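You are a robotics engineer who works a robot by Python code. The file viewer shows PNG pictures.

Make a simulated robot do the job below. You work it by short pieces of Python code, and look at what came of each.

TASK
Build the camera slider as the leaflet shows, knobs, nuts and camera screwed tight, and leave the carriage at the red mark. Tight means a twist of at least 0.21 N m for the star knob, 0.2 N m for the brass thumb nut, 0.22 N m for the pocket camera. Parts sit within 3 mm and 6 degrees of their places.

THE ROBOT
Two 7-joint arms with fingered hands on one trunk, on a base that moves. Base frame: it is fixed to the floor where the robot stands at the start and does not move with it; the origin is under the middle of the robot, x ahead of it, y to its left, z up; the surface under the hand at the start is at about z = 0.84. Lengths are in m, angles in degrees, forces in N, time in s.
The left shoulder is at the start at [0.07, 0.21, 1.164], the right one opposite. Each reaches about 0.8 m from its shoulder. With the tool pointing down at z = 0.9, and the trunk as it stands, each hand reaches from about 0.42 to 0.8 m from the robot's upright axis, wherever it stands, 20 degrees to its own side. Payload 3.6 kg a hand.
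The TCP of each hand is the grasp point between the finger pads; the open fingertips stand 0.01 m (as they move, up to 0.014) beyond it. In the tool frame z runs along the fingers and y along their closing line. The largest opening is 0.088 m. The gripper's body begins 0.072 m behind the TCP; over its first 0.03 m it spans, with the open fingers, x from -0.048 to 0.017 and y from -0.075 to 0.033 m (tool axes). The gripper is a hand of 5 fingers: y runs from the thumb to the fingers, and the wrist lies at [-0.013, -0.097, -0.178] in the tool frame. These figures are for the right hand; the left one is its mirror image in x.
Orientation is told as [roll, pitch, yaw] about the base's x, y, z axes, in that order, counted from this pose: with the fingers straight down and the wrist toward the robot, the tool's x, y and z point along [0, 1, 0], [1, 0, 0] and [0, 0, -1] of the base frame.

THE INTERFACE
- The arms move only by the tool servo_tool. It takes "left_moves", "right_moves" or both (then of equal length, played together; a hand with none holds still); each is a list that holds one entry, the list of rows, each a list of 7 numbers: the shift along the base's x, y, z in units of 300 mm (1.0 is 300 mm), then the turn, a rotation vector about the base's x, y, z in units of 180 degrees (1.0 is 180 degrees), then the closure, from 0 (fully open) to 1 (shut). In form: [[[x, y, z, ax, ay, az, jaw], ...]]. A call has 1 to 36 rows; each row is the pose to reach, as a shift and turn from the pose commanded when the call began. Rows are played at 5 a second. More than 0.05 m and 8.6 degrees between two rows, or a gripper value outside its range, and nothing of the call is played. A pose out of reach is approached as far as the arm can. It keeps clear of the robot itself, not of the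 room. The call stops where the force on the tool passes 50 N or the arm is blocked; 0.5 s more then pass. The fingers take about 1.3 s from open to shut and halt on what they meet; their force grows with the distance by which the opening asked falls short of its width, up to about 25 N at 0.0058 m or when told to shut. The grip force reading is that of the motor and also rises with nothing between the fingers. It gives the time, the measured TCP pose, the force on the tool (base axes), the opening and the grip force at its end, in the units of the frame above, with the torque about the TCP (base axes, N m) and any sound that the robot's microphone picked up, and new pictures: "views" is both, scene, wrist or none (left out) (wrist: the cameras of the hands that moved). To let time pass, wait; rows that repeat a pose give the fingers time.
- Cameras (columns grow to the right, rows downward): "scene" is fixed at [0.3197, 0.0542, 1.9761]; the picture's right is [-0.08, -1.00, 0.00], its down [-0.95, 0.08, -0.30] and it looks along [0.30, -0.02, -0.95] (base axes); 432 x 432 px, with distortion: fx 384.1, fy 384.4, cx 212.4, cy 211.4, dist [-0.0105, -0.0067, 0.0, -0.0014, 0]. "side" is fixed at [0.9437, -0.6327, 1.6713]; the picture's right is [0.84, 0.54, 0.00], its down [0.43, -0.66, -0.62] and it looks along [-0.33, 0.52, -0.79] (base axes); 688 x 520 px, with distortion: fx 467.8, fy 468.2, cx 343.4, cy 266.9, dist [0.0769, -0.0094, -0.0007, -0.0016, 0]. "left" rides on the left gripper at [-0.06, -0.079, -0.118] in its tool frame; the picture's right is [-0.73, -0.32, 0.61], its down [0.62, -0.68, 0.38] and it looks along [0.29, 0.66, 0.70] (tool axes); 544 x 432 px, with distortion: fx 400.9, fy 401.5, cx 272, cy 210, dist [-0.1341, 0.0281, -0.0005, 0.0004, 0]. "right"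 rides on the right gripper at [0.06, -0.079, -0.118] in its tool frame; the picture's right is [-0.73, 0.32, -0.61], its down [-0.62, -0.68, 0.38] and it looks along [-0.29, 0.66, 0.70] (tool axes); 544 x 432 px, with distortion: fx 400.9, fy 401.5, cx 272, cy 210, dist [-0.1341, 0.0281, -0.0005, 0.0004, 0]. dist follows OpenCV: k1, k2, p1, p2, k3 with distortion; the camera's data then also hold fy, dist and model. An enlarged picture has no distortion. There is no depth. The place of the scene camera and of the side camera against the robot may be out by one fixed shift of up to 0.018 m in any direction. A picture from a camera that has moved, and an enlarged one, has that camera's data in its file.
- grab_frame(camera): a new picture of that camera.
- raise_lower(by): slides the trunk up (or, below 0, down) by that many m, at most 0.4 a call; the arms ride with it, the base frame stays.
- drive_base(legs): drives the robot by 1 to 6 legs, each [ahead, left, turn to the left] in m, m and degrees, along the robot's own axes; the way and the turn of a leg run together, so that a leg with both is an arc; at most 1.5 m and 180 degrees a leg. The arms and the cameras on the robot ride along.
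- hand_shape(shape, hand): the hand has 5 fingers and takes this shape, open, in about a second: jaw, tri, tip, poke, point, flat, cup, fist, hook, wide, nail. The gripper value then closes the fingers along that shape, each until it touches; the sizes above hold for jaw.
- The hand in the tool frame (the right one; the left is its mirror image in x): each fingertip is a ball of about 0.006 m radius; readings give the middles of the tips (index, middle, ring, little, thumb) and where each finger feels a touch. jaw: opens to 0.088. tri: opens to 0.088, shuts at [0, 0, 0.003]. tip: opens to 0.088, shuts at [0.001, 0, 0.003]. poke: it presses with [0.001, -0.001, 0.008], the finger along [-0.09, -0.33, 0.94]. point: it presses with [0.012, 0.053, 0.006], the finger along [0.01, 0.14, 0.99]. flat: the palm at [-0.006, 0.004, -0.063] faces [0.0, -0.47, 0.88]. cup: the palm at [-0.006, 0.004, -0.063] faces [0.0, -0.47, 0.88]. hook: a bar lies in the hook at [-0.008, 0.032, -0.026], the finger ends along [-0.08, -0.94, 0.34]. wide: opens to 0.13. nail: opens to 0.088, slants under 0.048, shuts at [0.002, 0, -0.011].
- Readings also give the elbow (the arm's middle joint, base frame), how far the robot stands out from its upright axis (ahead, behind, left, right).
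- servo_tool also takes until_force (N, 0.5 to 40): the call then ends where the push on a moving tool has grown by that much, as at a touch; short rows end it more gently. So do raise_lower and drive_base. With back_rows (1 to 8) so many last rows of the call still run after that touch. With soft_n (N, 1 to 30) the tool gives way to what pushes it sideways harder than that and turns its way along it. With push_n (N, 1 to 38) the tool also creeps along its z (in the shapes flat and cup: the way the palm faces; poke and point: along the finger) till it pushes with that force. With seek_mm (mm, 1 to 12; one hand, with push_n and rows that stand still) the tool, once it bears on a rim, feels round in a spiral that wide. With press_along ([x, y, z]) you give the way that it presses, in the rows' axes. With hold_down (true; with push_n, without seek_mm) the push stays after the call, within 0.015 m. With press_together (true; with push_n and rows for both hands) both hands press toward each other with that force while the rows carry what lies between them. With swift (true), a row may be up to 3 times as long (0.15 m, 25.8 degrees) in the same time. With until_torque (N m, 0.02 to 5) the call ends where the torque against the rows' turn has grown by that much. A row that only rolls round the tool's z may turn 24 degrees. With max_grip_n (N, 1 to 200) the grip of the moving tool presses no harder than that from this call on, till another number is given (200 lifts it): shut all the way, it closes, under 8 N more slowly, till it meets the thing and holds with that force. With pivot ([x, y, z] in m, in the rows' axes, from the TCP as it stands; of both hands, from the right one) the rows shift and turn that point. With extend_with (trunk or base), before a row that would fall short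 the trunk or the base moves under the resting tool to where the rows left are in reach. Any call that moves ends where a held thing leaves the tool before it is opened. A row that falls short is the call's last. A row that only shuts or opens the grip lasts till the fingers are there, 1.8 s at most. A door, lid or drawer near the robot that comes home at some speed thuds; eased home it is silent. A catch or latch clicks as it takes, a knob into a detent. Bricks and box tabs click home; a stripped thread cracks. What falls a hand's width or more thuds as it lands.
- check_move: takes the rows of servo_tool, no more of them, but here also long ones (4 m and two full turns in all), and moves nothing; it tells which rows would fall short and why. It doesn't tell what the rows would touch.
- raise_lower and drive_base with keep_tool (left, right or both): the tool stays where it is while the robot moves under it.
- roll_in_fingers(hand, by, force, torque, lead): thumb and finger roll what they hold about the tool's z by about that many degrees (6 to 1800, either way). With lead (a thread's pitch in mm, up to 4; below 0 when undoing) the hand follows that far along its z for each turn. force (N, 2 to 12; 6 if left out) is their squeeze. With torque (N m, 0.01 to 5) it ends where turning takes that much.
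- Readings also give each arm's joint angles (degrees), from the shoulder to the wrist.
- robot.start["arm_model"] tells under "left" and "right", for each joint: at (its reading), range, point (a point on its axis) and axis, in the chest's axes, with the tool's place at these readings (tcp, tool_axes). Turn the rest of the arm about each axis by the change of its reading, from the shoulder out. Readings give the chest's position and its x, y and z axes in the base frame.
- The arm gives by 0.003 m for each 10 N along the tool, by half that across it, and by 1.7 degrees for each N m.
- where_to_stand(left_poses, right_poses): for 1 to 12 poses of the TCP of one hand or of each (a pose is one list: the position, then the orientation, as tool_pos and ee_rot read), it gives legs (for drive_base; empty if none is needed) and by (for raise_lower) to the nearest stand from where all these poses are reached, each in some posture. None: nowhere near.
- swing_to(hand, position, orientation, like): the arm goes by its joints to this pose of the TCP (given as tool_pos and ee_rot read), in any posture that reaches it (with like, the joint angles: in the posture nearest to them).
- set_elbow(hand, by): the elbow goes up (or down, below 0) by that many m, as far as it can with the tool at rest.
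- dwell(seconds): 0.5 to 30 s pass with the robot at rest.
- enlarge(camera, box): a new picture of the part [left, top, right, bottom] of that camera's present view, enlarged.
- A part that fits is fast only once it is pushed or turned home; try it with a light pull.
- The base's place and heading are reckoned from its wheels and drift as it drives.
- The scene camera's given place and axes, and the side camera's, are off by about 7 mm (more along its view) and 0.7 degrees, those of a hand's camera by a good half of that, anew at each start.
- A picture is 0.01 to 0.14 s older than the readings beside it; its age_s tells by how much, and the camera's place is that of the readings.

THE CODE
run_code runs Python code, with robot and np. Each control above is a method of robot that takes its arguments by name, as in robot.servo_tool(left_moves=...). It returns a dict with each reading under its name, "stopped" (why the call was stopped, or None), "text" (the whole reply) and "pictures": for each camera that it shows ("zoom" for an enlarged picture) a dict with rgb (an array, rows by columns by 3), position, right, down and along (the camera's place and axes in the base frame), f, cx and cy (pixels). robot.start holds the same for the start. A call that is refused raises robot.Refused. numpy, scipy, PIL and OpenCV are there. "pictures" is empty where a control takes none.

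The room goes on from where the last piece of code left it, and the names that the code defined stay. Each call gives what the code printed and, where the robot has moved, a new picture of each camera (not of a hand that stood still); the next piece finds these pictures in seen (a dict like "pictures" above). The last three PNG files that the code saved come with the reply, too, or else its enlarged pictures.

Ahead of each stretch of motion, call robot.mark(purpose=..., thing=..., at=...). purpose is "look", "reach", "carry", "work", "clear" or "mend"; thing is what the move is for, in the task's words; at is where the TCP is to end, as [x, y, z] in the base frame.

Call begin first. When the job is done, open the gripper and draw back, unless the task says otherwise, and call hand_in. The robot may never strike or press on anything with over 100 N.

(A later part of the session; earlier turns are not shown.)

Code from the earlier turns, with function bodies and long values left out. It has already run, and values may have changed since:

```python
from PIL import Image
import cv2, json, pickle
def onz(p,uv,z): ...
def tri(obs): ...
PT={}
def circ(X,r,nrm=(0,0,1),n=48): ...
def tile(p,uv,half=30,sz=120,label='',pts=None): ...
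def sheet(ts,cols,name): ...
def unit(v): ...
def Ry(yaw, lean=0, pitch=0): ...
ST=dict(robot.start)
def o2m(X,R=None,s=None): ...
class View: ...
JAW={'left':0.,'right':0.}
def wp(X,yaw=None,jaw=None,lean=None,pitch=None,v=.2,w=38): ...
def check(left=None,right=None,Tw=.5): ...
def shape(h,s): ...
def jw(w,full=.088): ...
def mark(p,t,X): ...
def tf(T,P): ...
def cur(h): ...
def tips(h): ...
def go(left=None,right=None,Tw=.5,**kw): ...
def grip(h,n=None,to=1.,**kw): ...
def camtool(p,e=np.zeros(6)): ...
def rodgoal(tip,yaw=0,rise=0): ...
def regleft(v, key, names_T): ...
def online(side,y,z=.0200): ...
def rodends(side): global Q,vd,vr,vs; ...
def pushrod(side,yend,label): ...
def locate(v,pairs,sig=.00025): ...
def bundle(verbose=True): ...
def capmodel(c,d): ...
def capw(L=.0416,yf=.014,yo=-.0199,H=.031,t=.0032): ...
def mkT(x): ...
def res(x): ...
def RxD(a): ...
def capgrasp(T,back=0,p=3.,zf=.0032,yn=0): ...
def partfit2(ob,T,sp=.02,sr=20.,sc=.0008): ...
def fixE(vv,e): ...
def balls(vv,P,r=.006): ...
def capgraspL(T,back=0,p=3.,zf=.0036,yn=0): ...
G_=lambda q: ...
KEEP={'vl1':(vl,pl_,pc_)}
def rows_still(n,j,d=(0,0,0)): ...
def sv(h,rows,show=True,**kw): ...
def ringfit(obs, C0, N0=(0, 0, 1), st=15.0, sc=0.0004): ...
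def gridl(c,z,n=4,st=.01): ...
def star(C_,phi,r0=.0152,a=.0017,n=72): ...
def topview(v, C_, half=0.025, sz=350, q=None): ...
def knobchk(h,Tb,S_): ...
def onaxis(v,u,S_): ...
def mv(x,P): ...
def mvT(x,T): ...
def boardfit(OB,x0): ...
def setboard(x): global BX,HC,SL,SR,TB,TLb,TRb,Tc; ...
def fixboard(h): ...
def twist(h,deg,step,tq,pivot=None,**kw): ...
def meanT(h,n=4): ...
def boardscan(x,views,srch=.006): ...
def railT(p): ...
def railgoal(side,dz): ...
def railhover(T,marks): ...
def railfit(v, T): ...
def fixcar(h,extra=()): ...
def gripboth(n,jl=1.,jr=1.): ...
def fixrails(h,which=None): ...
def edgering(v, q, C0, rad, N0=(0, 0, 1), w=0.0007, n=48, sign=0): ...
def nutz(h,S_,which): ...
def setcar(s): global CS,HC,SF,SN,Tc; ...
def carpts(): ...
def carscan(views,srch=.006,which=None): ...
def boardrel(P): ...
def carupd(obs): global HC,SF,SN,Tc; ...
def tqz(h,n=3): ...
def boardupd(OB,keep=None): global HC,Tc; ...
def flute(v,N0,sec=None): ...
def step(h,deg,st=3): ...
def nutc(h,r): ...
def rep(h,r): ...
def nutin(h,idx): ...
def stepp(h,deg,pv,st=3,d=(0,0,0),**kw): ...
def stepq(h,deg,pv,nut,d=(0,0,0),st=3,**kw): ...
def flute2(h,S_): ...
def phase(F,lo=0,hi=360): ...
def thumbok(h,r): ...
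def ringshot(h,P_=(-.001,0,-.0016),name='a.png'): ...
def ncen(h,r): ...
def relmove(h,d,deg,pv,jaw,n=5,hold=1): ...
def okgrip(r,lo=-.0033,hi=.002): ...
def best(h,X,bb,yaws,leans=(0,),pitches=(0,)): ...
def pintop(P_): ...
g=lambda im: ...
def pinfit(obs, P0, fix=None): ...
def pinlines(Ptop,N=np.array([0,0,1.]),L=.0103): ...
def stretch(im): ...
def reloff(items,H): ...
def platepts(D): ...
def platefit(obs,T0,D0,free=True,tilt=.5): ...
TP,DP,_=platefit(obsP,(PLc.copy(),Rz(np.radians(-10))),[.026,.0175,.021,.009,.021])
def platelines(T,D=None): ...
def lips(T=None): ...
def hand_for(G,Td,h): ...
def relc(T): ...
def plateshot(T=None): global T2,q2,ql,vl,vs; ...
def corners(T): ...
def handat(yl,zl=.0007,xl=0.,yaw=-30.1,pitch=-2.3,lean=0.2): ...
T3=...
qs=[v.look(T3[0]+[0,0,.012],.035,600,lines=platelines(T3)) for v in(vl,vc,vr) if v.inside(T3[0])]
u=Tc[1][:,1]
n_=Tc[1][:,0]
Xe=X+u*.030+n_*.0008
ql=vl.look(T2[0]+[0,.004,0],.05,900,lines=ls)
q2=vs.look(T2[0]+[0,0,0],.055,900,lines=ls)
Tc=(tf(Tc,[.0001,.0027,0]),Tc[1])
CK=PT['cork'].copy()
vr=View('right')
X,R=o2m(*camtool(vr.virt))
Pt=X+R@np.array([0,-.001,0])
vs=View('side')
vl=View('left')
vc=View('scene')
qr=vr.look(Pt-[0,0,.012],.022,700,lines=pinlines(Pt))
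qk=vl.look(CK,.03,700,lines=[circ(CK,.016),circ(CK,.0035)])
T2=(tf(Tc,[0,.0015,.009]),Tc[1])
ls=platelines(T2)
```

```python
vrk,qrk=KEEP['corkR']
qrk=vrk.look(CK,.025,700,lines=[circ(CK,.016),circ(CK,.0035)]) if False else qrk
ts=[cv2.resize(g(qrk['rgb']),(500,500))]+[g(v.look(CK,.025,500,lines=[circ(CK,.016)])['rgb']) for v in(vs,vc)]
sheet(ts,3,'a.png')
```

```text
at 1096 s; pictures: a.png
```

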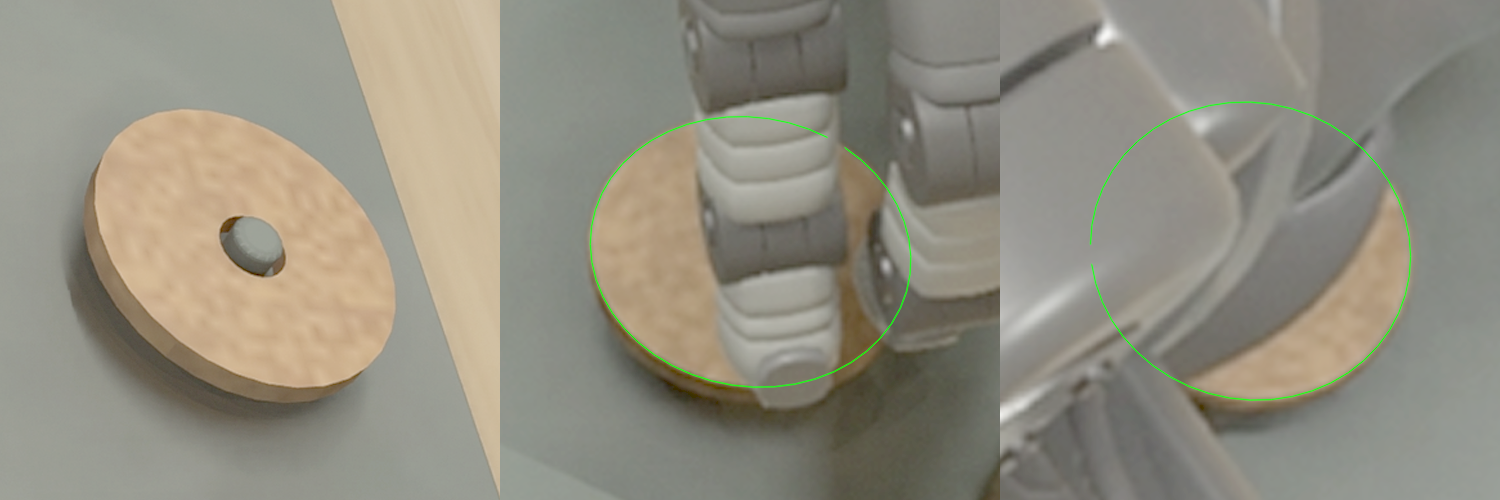

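```python
locate(vl,[(CK,vl.tov(qk,(329,350))),(CK,vl.tov(qk,(329,350)))])
XgK=np.array([CK[0],CK[1],.8582])
tipT=np.array([-.0008,-.002,.027]);topT=np.array([-.0006,-.0005,-.001])
H2=tf(Tc,[0,-.033-.0002,0]);Xh=H2+[0,0,.006]-Ry(75)@tipT
mark('carry','second red pin',H2+[0,0,.021])
WL=[wp(XgK+[0,0,.018],jaw=jw(.044),v=.06,pitch=0,lean=0),wp(XgK+[0,0,.009],v=.03)]
WRr=[wp([.58,-.33,.97],yaw=70),wp(Xh+[.003,-.008,.025],yaw=75),wp(Xh+[0,0,.01],v=.06),wp(Xh,v=.04)]
check(left=WL,right=WRr)
r=go(left=WL,right=WRr)
print(r.get('right_touch'),(np.array(ST['right_fingertips'])*1e3).round(1).tolist(),(np.array(ST['left_fingertips'])*1e3).round(1).tolist())
vs=View('side');vr=View('right');vl=View('left');vc=View('scene')
X,R=o2m(*camtool(vr.virt));Pt=X+R@topT;Np=unit(R@(topT-tipT))
ls=pinlines(Pt,Np)+[circ(H2,.0035)]
qs=[v.look(H2+[0,0,.012],.025,600,lines=ls) for v in (vr,vs,vc)]
sheet([g(q['rgb']) for q in qs],3,'a.png')
qs=[v.look(H2+[0,0,.003],.009,500,lines=ls) for v in (vr,vs,vc)]
sheet([stretch(q['clean']) for q in qs]+[g(q['rgb']) for q in qs],3,'b.png')
```

```text
res mm [[0.04, -0.0], [0.04, -0.0]]
left true-read [ 0.2 -0.1 -0.2] true [ 0.7469 -0.1395  0.9002]
12 rows: every row is in reach
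left fingertips at the last pose, as now bent (base frame): [[0.789, -0.187, 0.865], [0.798, -0.175, 0.865], [0.77, -0.128, 0.915], [0.777, -0.12, 0.92], [0.725, -0.112, 0.867]]
right fingertips at the last pose, as now bent (base frame): [[0.537, -0.237, 0.927], [0.552, -0.239, 0.927], [0.562, -0.253, 0.985], [0.57, -0.256, 0.989], [0.54, -0.253, 0.929]]
t 1098.8 stopped: None
  left [0.7608, -0.1466, 0.8685] [-0.3, -0.1, -45.1] F [0.1, -0.6, 0.5] T [0.03, -0.01, -0.01] w 0.0434 g 0.0 q [89.0, 16.3, -101.5, 69.8, 86.0, -42.0, 12.2]
  right [0.5426, -0.2432, 0.9325] [-0.3, 0.1, 75.0] F [0.7, 0.6, -1.4] T [-0.04, 0.0, 0.01] w 0.0031 g 5.5 q [64.2, 57.7, -60.6, 125.6, 89.9, -67.3, -12.2]
   | right_touch: [[0.004, 0.0033, 0.0044], [-0.0057, 0.004, 0.0042], -, -, [-0.0013, -0.0054, 0.0029]]
   | left joints allow a turn about the tool's z of: [50.0, -100.0]
   | right joints allow a turn about the tool's z of: [190.0, -110.0]
[[0.004, 0.0033, 0.0044], [-0.0057, 0.004, 0.0042], None, None, [-0.0013, -0.0054, 0.0029]] [[7.0, 4.9, 3.9], [-8.4, 6.9, 4.0], [-21.4, -3.8, -54.3], [-30.0, -5.7, -58.9], [-0.2, -10.1, 2.4]] [[-7.4, 28.5, 2.5], [6.8, 27.4, 3.3], [20.8, -6.0, -45.8], [31.4, -7.0, -52.6], [0.9, -27.6, 3.5]]
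at 1099 s; pictures: scene, right, left, side, a.png, b.png
```

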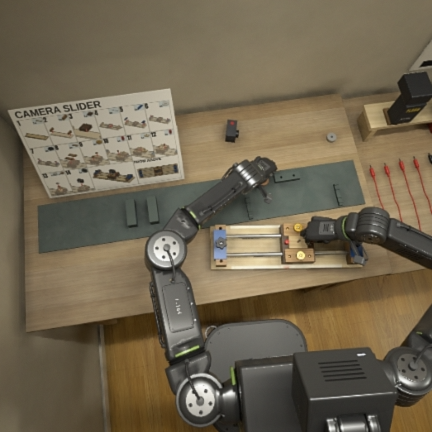

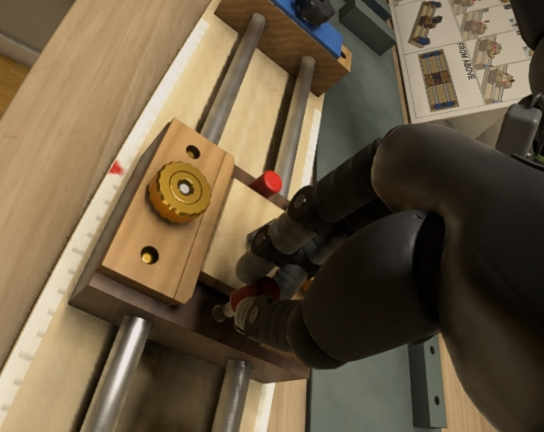

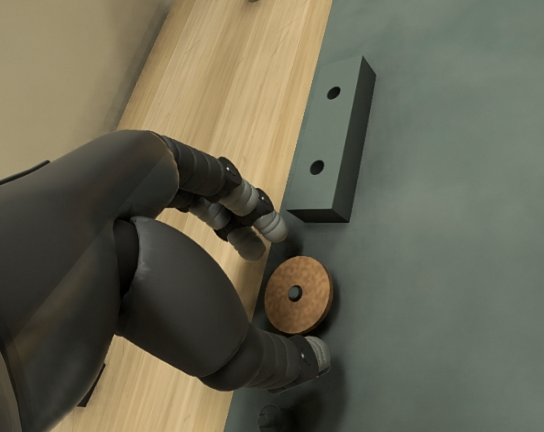

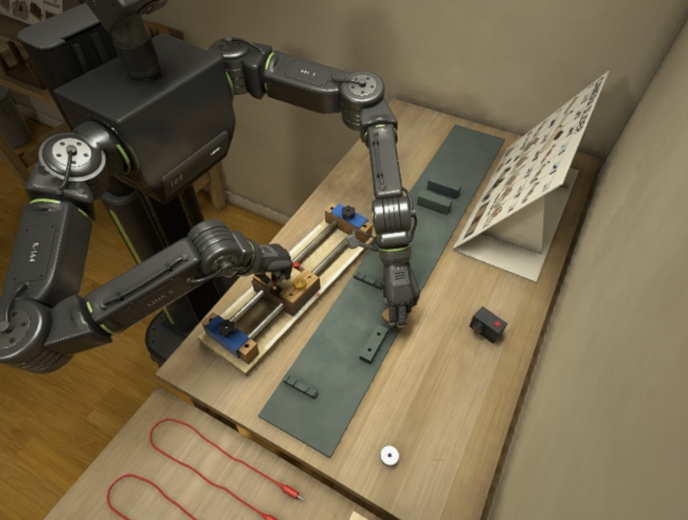

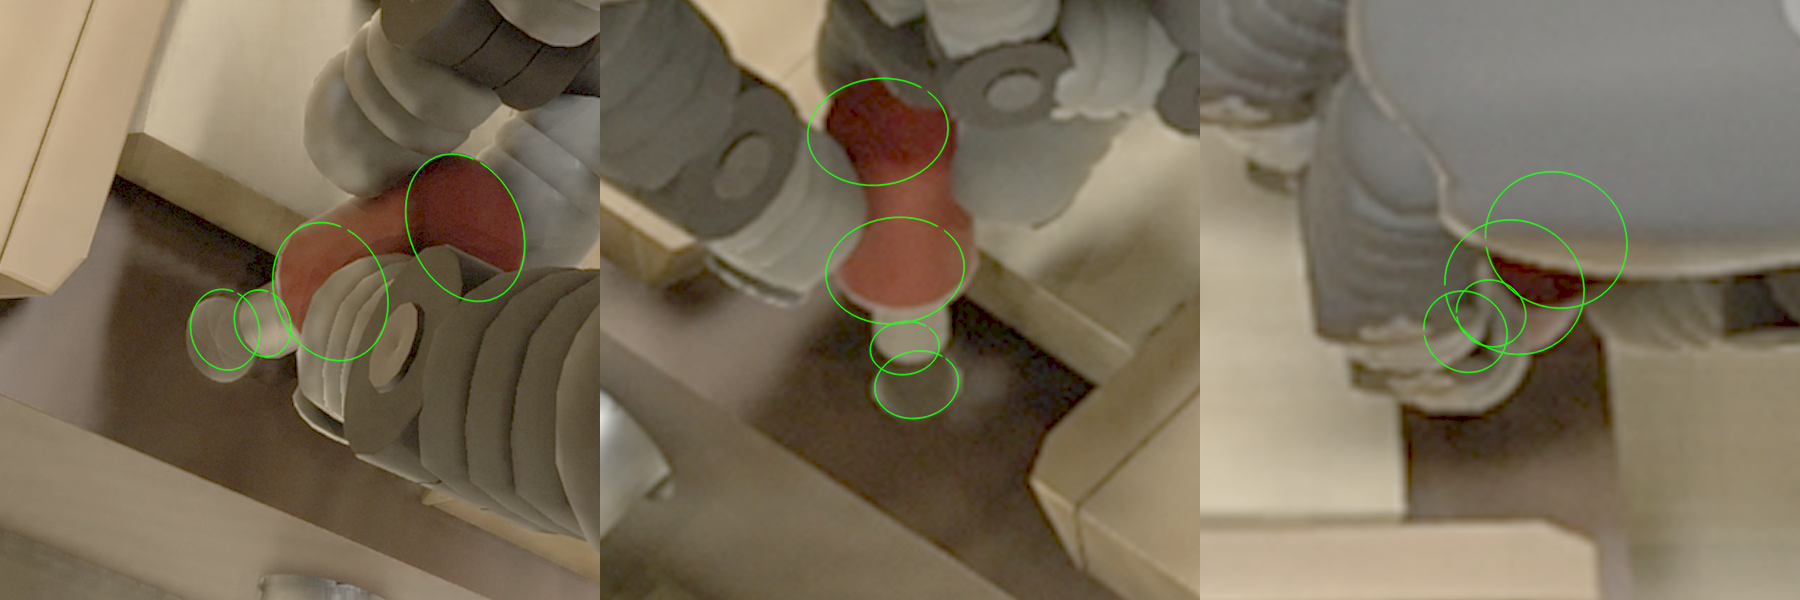

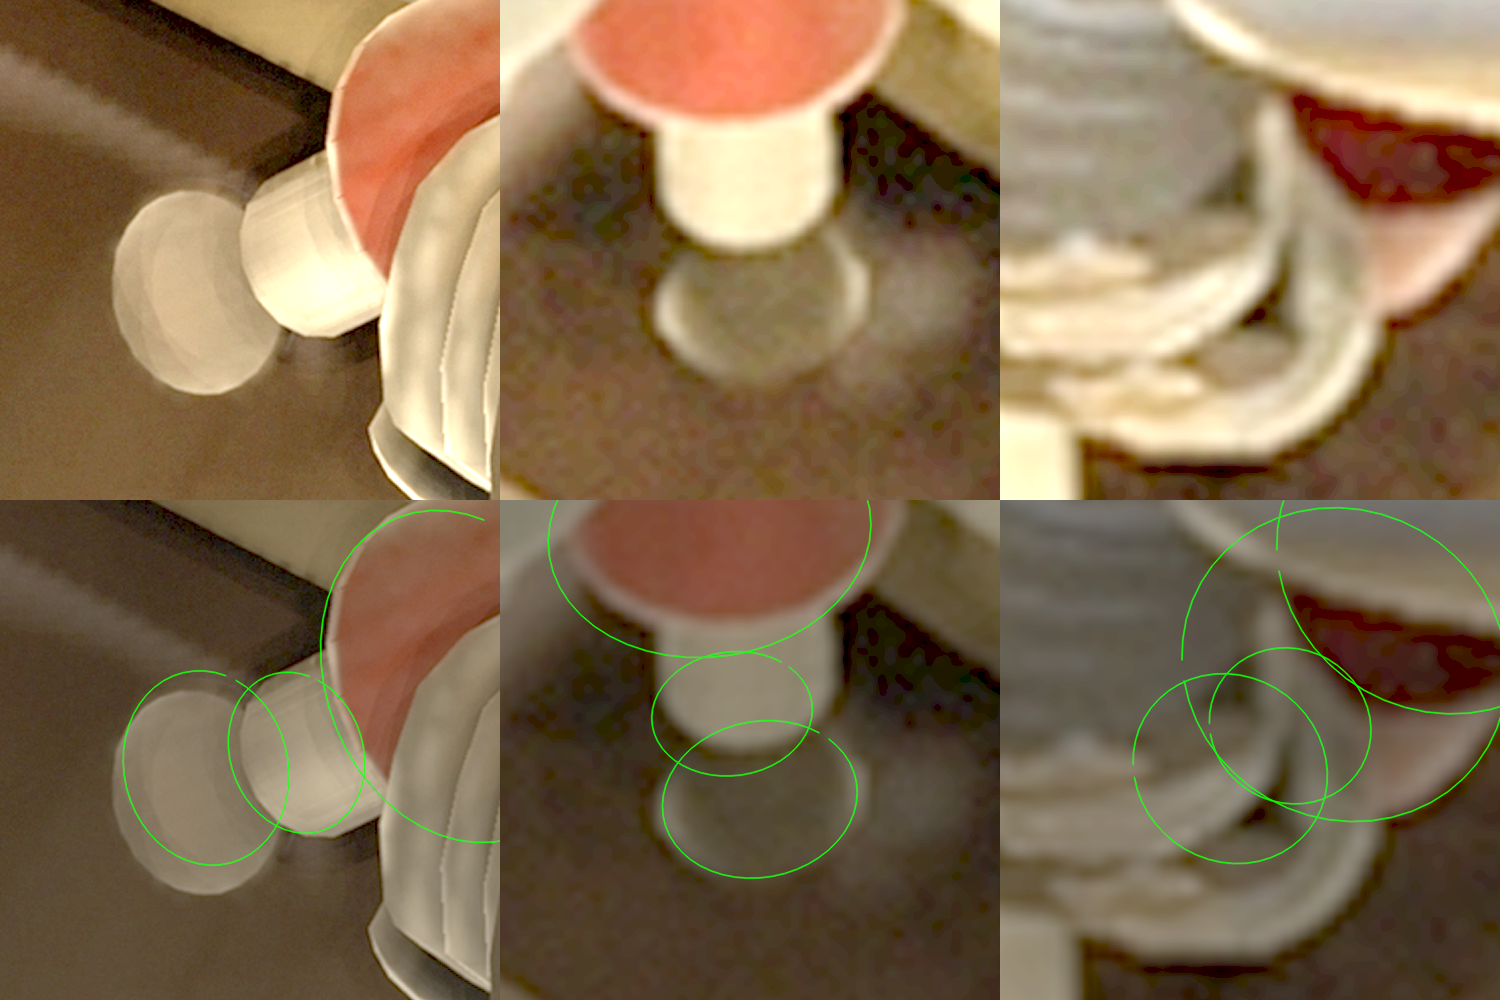

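```python
d=reloff([(qs[0],(198,292.5),(310,255)),(qs[1],(262,299),(248,186))],H2)
X=cur('right')[:3];print(X)
X1=X-d*[1,1,0]
dz=d[2]+.0103-.0028
r=go(right=[wp(X1+[0,0,-.003],v=.01),wp(X1+[0,0,-dz],v=.012)],until_force=3)
print(cur('right'),'down',(X[2]-cur('right')[2])*1e3,r.get('right_touch'))
vs=View('side');vr=View('right')
ls=pinlines(H2+[0,0,.018])
qs=[v.look(H2+[0,0,.01],.025,700,lines=ls[:2]) for v in (vr,vs)]
sheet([g(q['rgb']) for q in qs],2,'a.png')
```

```text
offset mm [0.32 0.03 7.1 ] res [ 0.01 -0.03 -0.02  0.02]
[ 0.5426 -0.2433  0.9313]
t 1101.4 stopped: stopped in row 9 (right hand): the force on the tool changed by as much as was asked; the commanded pose now lies on the row's line, as far along as the tool got
  right [0.5415, -0.2428, 0.9186] [-0.5, 0.1, 74.7] F [0.4, -1.1, -0.7] T [-0.02, 0.02, -0.03] w 0.0031 g 4.8 q [62.6, 57.6, -61.4, 125.6, 88.2, -65.9, -12.6]
   | right_touch: [[0.0035, 0.0038, 0.0021], [-0.0062, 0.0043, 0.0041], -, -, [-0.0009, -0.0051, 0.0019]]
   | right joints allow a turn about the tool's z of: [180.0, -140.0]
   | stopped in row 9 (right hand): the force on the tool changed by as much as was asked; the commanded pose now lies on the row's line, as far along as the tool got
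[ 0.5415 -0.2428  0.9186 74.7    -0.5     0.1     1.    ] down 12.664432831862694 [[0.0035, 0.0038, 0.0021], [-0.0062, 0.0043, 0.0041], None, None, [-0.0009, -0.0051, 0.0019]]
at 1101 s; pictures: scene, right, side, a.png
```

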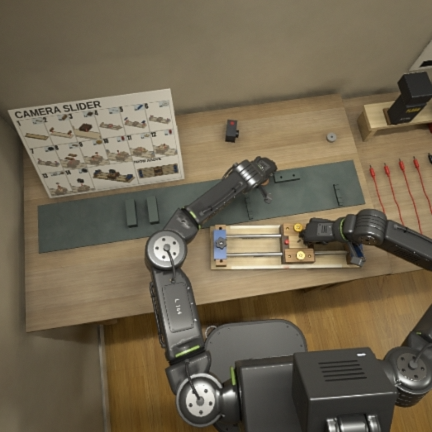

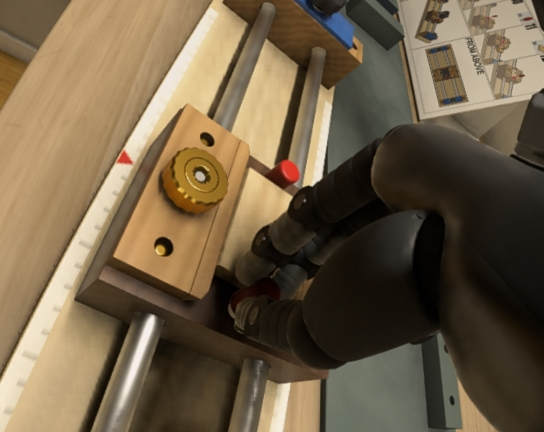

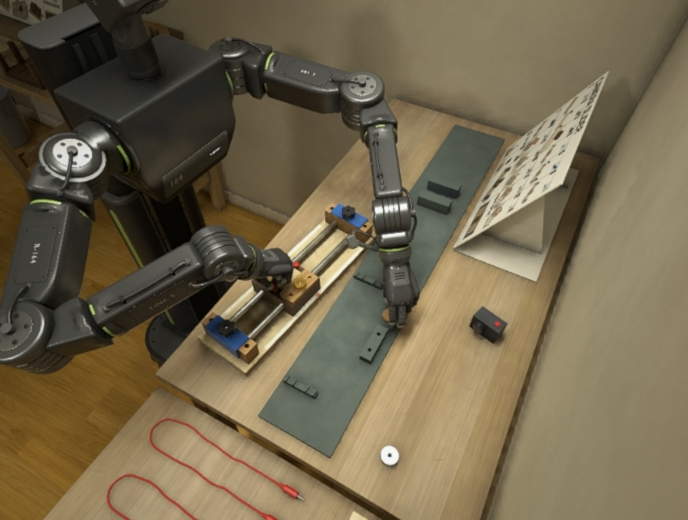

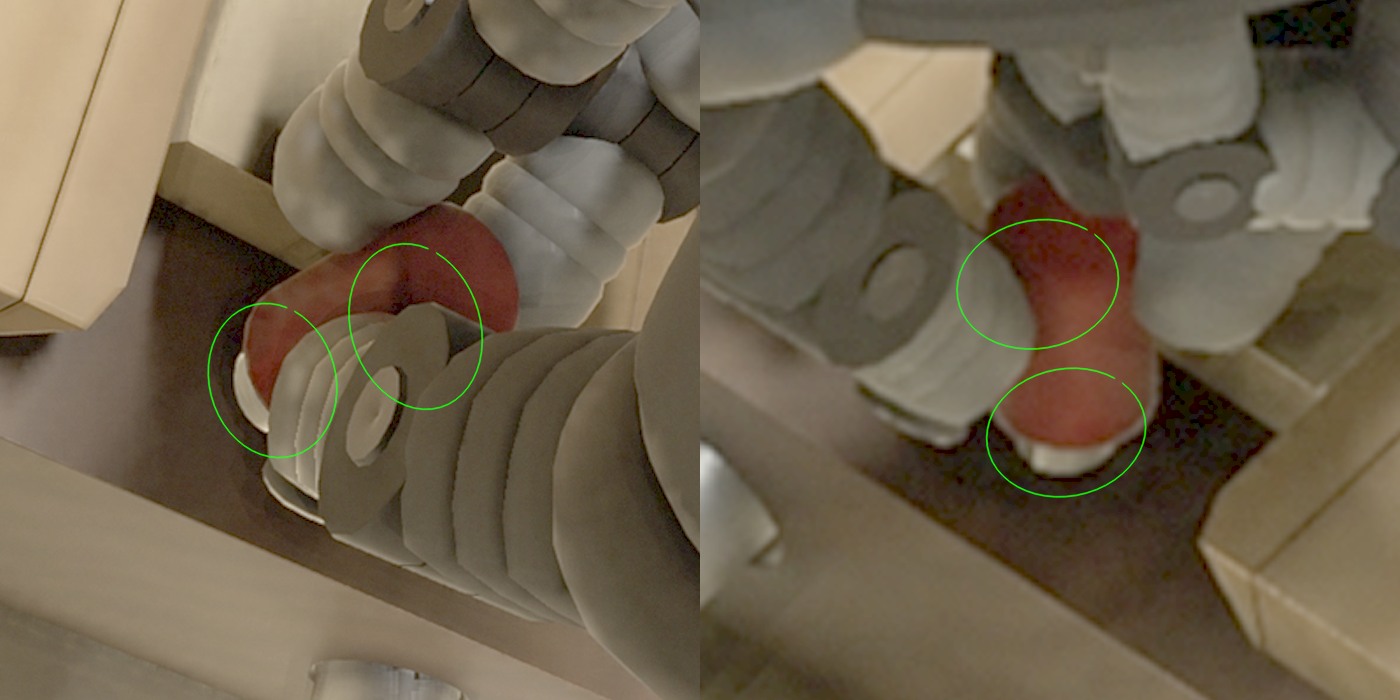

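```python
X=cur('right')[:3]
mark('clear','second red pin',X+[0,-.005,.022])
JAW['right']=jw(.005)
r=go(right=[wp(X+[0,0,.0005],jaw=jw(.017),v=.01),wp(X+[0,-.005,.022],jaw=jw(.02),v=.05)])
vs=View('side');vr=View('right')
qs=[v.look(H2+[0,0,.01],.025,700,lines=ls[:2]) for v in (vr,vs)]
sheet([g(q['rgb']) for q in qs],2,'a.png')
```

```text
t 1103.2 stopped: None
  right [0.5427, -0.2486, 0.9394] [-0.5, 0.1, 74.9] F [0.6, -0.5, -0.5] T [0.02, 0.02, -0.02] w 0.02 g 0.0 q [64.7, 58.3, -59.5, 125.6, 91.3, -68.1, -12.7]
   | right joints allow a turn about the tool's z of: [190.0, -100.0]
at 1103 s; pictures: scene, right, side, a.png
```

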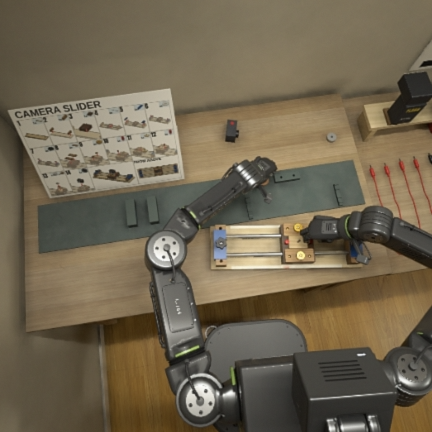

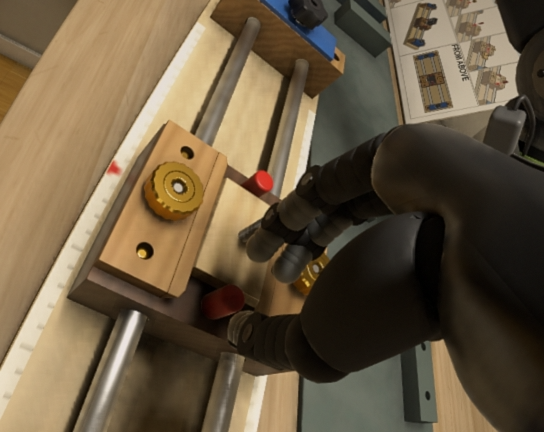

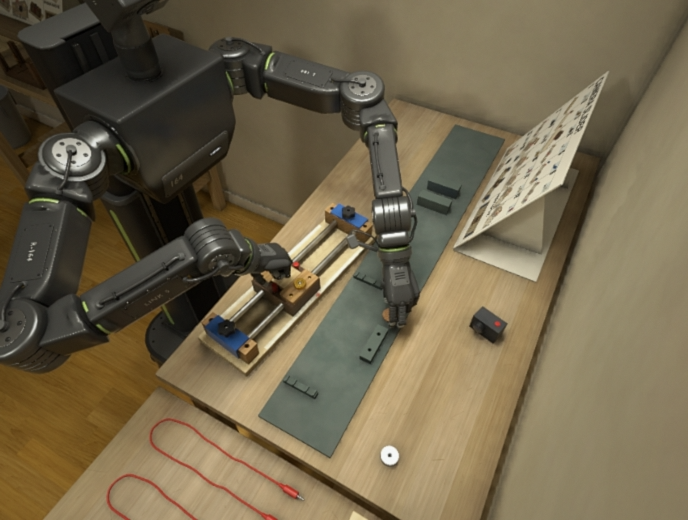

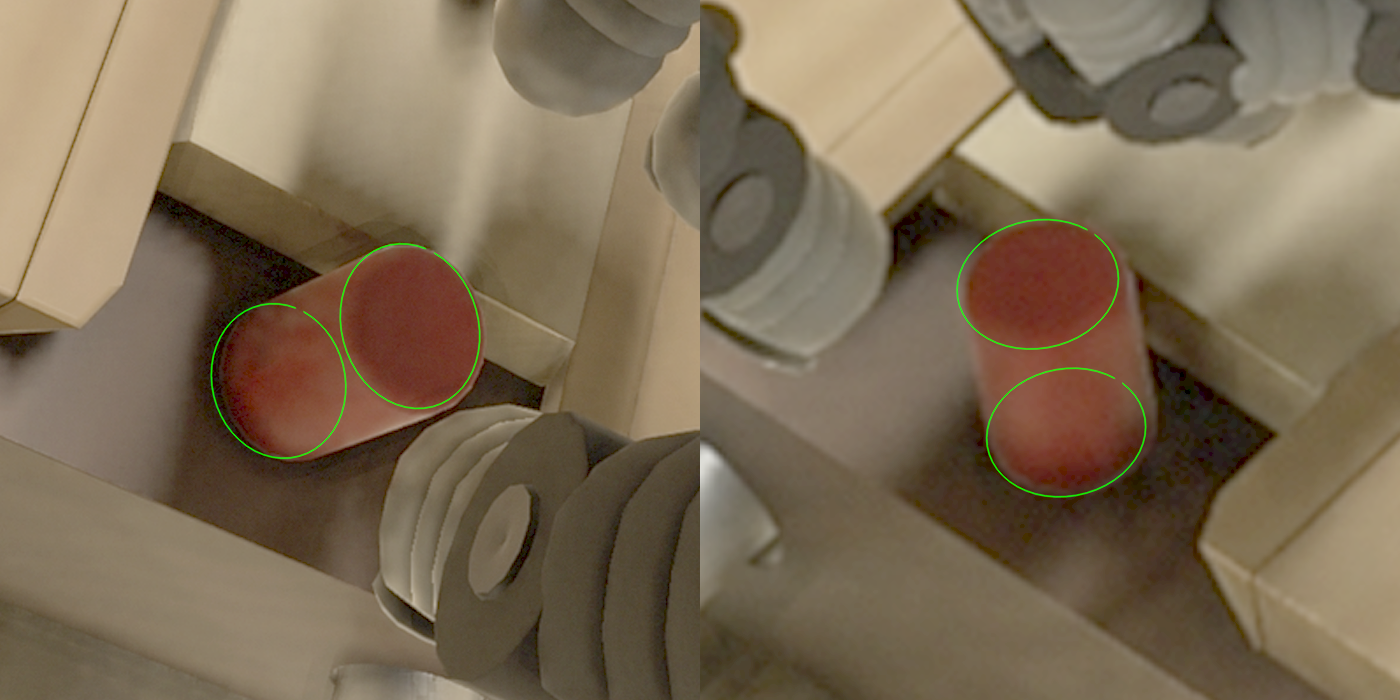

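```python
vl=View('left');qk=vl.look(CK,.025,700,lines=[circ(CK,.016),circ(CK,.0035)])
f=vl.fit(CK,.016,.003);print(f[1:3])
cv2.drawMarker(qk['rgb'],tuple(int(a) for a in (f[0]/vl.virt['f']*qk['f']+[qk['cx'],qk['cy']])),(255,0,0),0,14,2)
Image.fromarray(g(qk['rgb'])).save('a.png')
print((onz(vl.c(),f[0],CK[2])-CK)*1e3,cur('left'))
```

```text
(np.float64(0.016), np.float32(2.3774774))
[0.3602 1.7304 0.    ] [  0.7606  -0.1468   0.8683 -45.1     -0.3     -0.1      0.5   ]
at 1103 s; pictures: a.png
```

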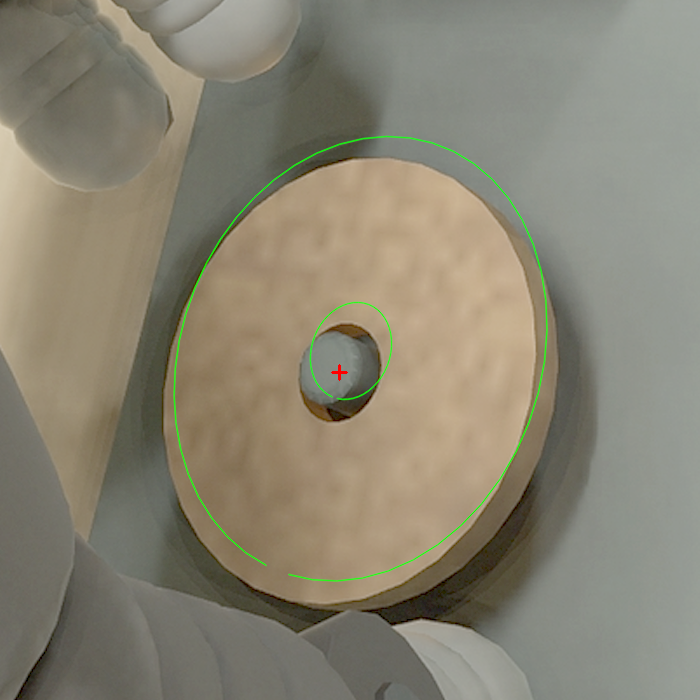

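```python
lm=[(CK,f[0])]
for p in (PT['pin1']-[0,0,.018],PT['pin2']-[0,0,.018]):
    ff=vl.fit(p,.0035,.003);print(ff[1:3],(onz(vl.c(),ff[0],p[2])-p)*1e3);lm.append((p,ff[0]))
locate(vl,lm)
XgK=np.array([CK[0],CK[1],.8581])
Xr=cur('right')[:3]
mark('reach','cork washer',XgK)
r=go(left=[wp(XgK+[0,0,.004],v=.012,lean=0,pitch=0,jaw=jw(.042)),wp(XgK,v=.008)],right=[wp(Xr+[.01,-.03,.025],v=.12),wp([.66,-.42,.97],yaw=45,jaw=jw(.04))])
vl=View('left');f=vl.fit(CK,.016,.003);Xc,Rc=o2m(*camtool(vl.virt));Pm=onz(vl.c(),f[0],CK[2]);print('cork in tool',((Pm-Xc)@Rc*1e3).round(1),f[1:3],(np.array(ST['left_fingertips'])*1e3).round(1).tolist())
vs=View('side')
sheet([g(v.look(CK,.032,700,lines=[circ(CK,.016),circ(CK,.0035)])['rgb']) for v in(vl,vs)],2,'a.png')
```

```text
(np.float64(0.0036333333333333335), np.float32(2.724344)) [0.2626 1.5994 0.    ]
(np.float64(0.0036333333333333335), np.float32(2.796148)) [0.2038 1.5914 0.    ]
res mm [[0.11, -0.1], [-0.0, 0.0], [-0.05, 0.02]]
left true-read [-1.4  0.2 -0.9] true [ 0.7594 -0.1465  0.8676]
t 1105.5 stopped: None
  left [0.7578, -0.1476, 0.8571] [-0.3, -0.1, -45.1] F [1.6, -0.3, -0.2] T [0.02, -0.02, 0.02] w 0.0419 g 0.0 q [88.1, 16.3, -101.8, 69.8, 84.9, -41.2, 12.7]
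  right [0.6606, -0.4201, 0.9707] [-0.2, 0.2, 45.3] F [-0.4, -0.7, 0.2] T [0.01, 0.01, -0.01] w 0.0388 g 0.0 q [66.6, 66.3, -53.3, 99.6, 93.1, -70.7, -16.6]
   | left joints allow a turn about the tool's z of: [50.0, -100.0]
   | right joints allow a turn about the tool's z of: [120.0, -40.0]
cork in tool [0.9 1.  1.3] (np.float64(0.015933333333333334), np.float32(2.1825762)) [[-6.9, 26.6, 4.3], [8.1, 27.6, 2.6], [20.8, -6.0, -45.8], [31.4, -7.0, -52.6], [0.9, -27.6, 3.5]]
at 1105 s; pictures: scene, right, left, side, a.png
```

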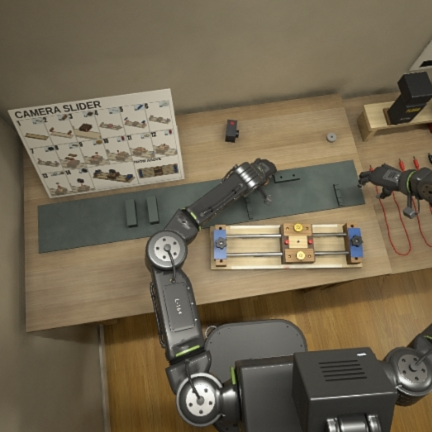

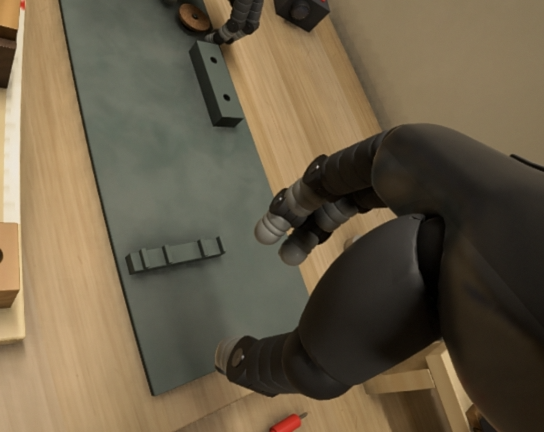

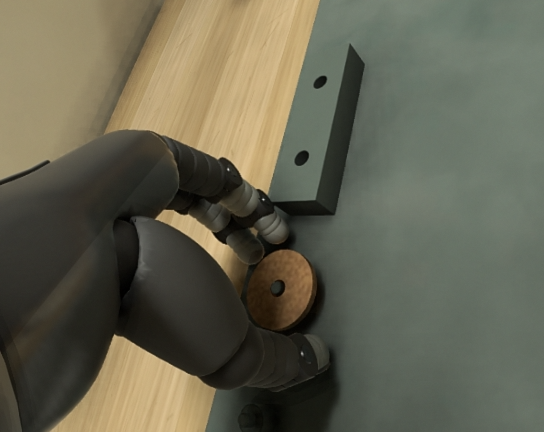

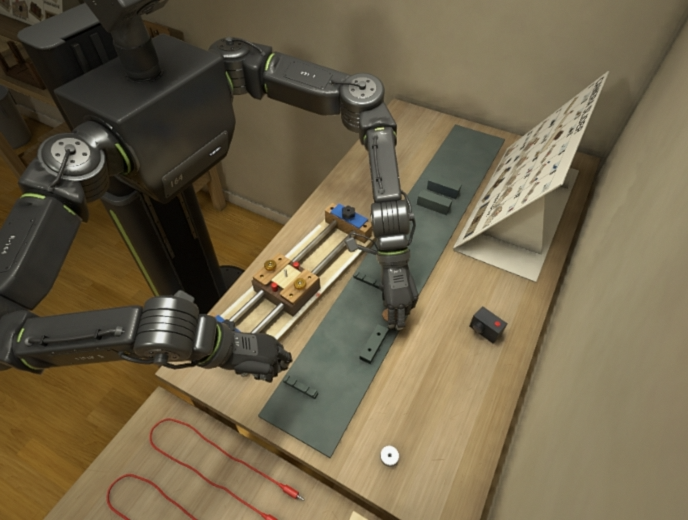

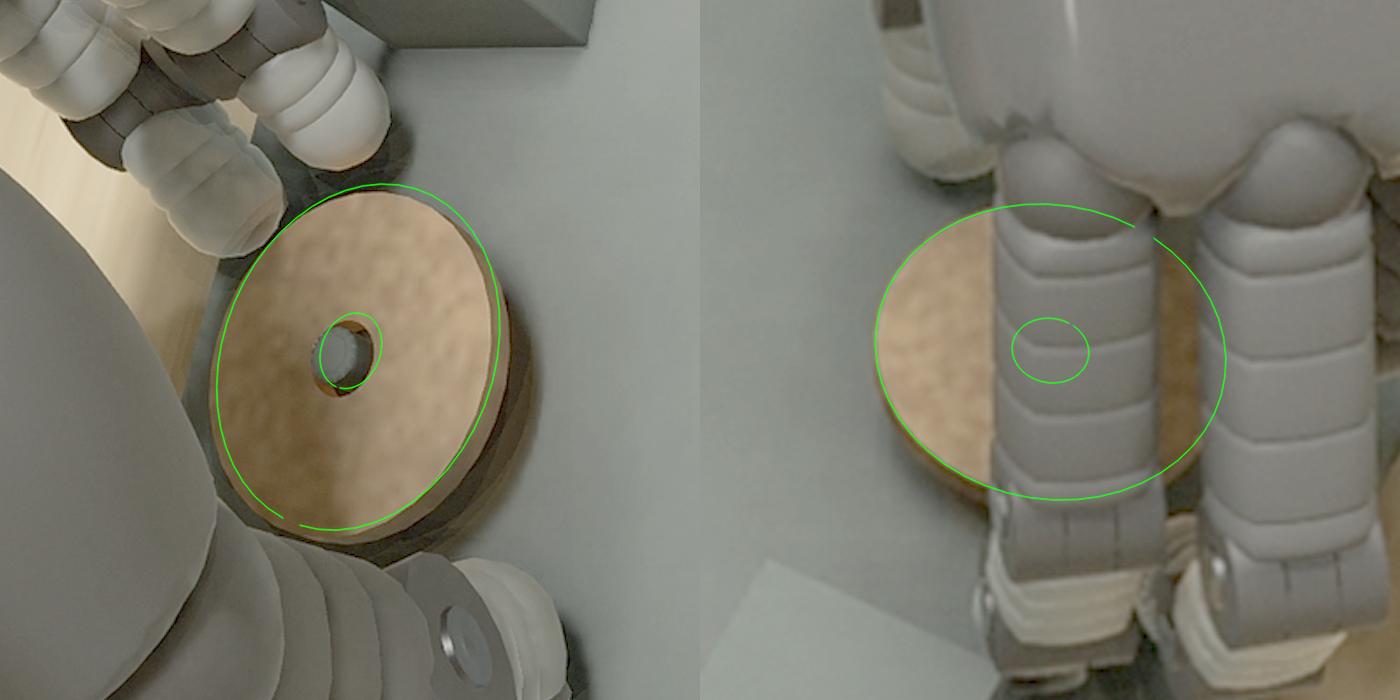

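```python
r=grip('left',3)
vl=View('left');vs=View('side')
sheet([g(v.look(CK,.032,700,lines=[circ(CK,.016),circ(CK,.0035)])['rgb']) for v in(vl,vs)],2,'a.png')
```

```text
t 1106.8 stopped: None
  left [0.7577, -0.1475, 0.8572] [-0.3, 0.0, -45.1] F [-0.5, -0.1, -0.2] T [-0.02, -0.02, 0.0] w 0.0271 g 3.1 q [88.1, 16.3, -101.8, 69.8, 85.0, -41.2, 12.7]
   | left_mean force: [0.2, 0.02, 0.28]
   | left_touch: [[-0.0057, 0.014, 0.0031], [0.0062, 0.0145, 0.0027], -, -, [0.0007, -0.0152, 0.002]]
   | right_mean force: [-0.06, -0.01, -0.1]
   | left joints allow a turn about the tool's z of: [50.0, -100.0]
   tips [[-0.0071, 0.0181, 0.0028], [0.0084, 0.0185, 0.0028], [0.0214, -0.0062, -0.049], [0.031, -0.0068, -0.0547], [0.0, -0.0199, 0.0025]]
at 1107 s; pictures: scene, left, side, a.png
```

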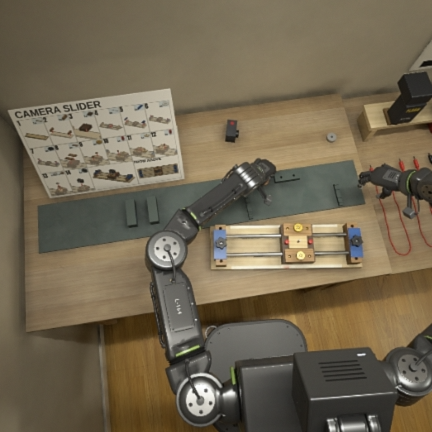

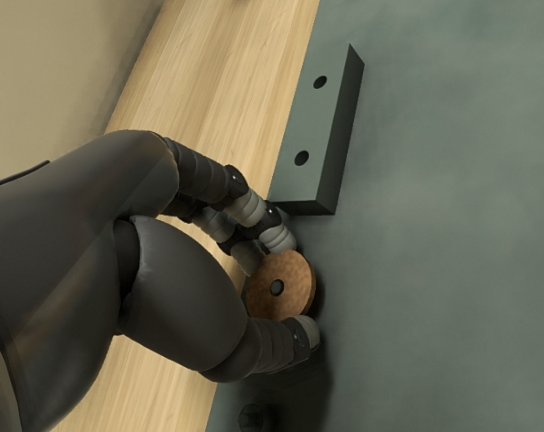

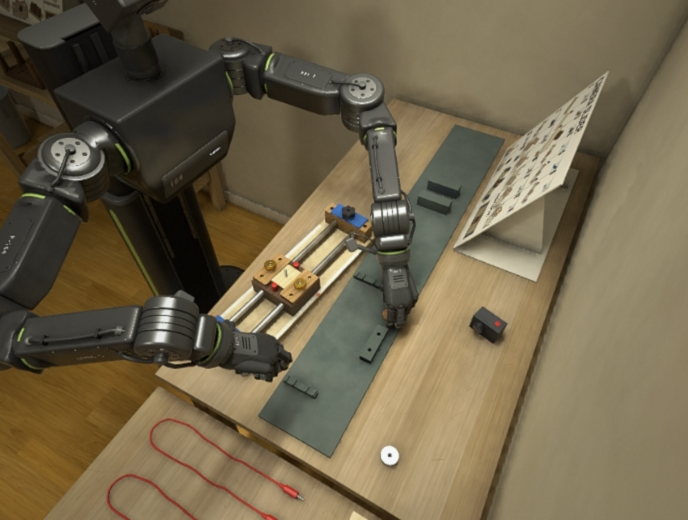

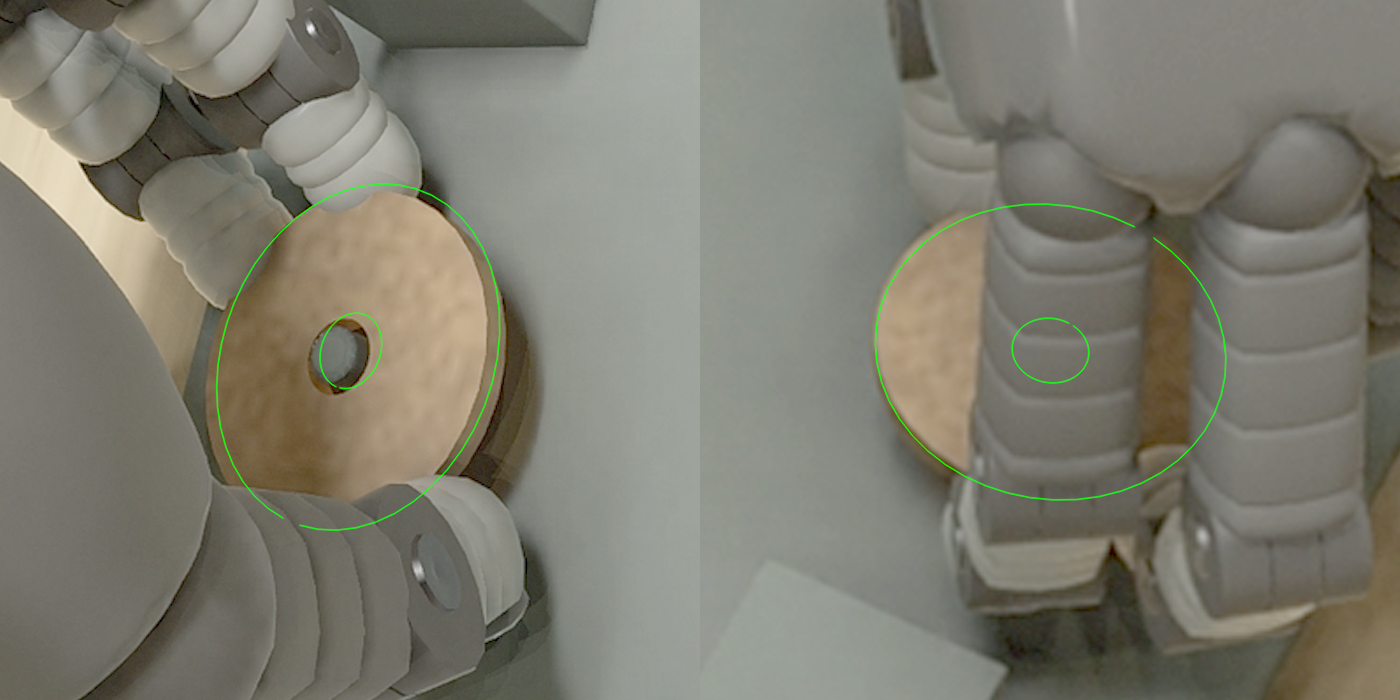

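```python
vc=View('scene')
print(carscan((vs,vc),.003,which=(2,3,4,5)))
def studtop(views,S0):
    ob=[];ts=[]
    for v in views:
        uvv,rr,s_,q,uv=v.fit(S0,.0022,.003,dr=.0003);px=q['f']/np.dot(S0-q['position'],q['along']);ts.append(tile(q,uv,.008*px,260,'%s r%.1f s%.1f'%(v.cam,rr*1e3,s_)));ob.append((v.c(),uvv))
    sheet(ts,len(ts),'b.png');X,e=tri(ob);print('stud top',X,e,'local',((X-Tc[0])@Tc[1]*1e3).round(1));return X
S3=studtop((vs,vc),tf(Tc,[0,.0015,.0296]))
corkT=np.array([.0003,0,.001])
X=cur('left')[:3];yw=-49
Xh=S3+[0,0,.0065]-Ry(yw)@corkT
mark('carry','cork washer',Xh-[0,0,.014])
r=go(left=[wp(X+[0,0,.012],v=.03),wp(X+[-.015,-.004,.06],v=.15),wp([.64,-.19,.965],yaw=yw),wp(Xh+[.008,.002,.025]),wp(Xh+[0,0,.008],v=.06),wp(Xh,v=.03)])
print(r.get('left_touch'))
vl=View('left');vs=View('side');vc=View('scene');Xc,Rc=o2m(*camtool(vl.virt));Ck=Xc+Rc@corkT
ls=[circ(Ck,.016),circ(Ck,.0035),circ(S3,.003)]
qs=[v.look(Ck-[0,0,.003],.025,600,lines=ls) for v in(vl,vs,vc)]
sheet([g(q['rgb']) for q in qs],3,'a.png')
```

```text
[('side', 2, array([ 0.7, -0. ]), np.float32(3.2)), ('side', 3, array([-0.3,  0.2]), np.float32(3.2)), ('side', 4, array([0.1, 0.3]), np.float32(3.2)), ('side', 5, array([0.3, 0.1]), np.float32(3.4)), ('scene', 2, array([0.2, 0.4]), np.float32(3.3)), ('scene', 3, array([-0.6,  0.6]), np.float32(3.7)), ('scene', 4, array([-0.1,  0.5]), np.float32(3.8)), ('scene', 5, array([-0. ,  0.5]), np.float32(3.8))]
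stud top [ 0.5448 -0.2105  0.9306] [0.91, 0.91] local [-0.6  1.9 33.5]
t 1110.5 stopped: None
  left [0.5443, -0.2108, 0.9396] [0.1, -0.1, -49.1] F [0.1, -0.3, -0.4] T [0.02, 0.01, 0.01] w 0.0258 g 3.3 q [102.1, 19.2, -101.1, 118.0, 64.2, -56.3, 61.1]
   | left_touch: [[-0.0053, 0.0129, 0.0035], [0.0062, 0.0157, 0.0027], -, -, [0.0019, -0.0148, 0.0026]]
   | left joints allow a turn about the tool's z of: [110.0, -90.0]
[[-0.0053, 0.0129, 0.0035], [0.0062, 0.0157, 0.0027], None, None, [0.0019, -0.0148, 0.0026]]
at 1111 s; pictures: scene, left, side, c.png, b.png, a.png
```

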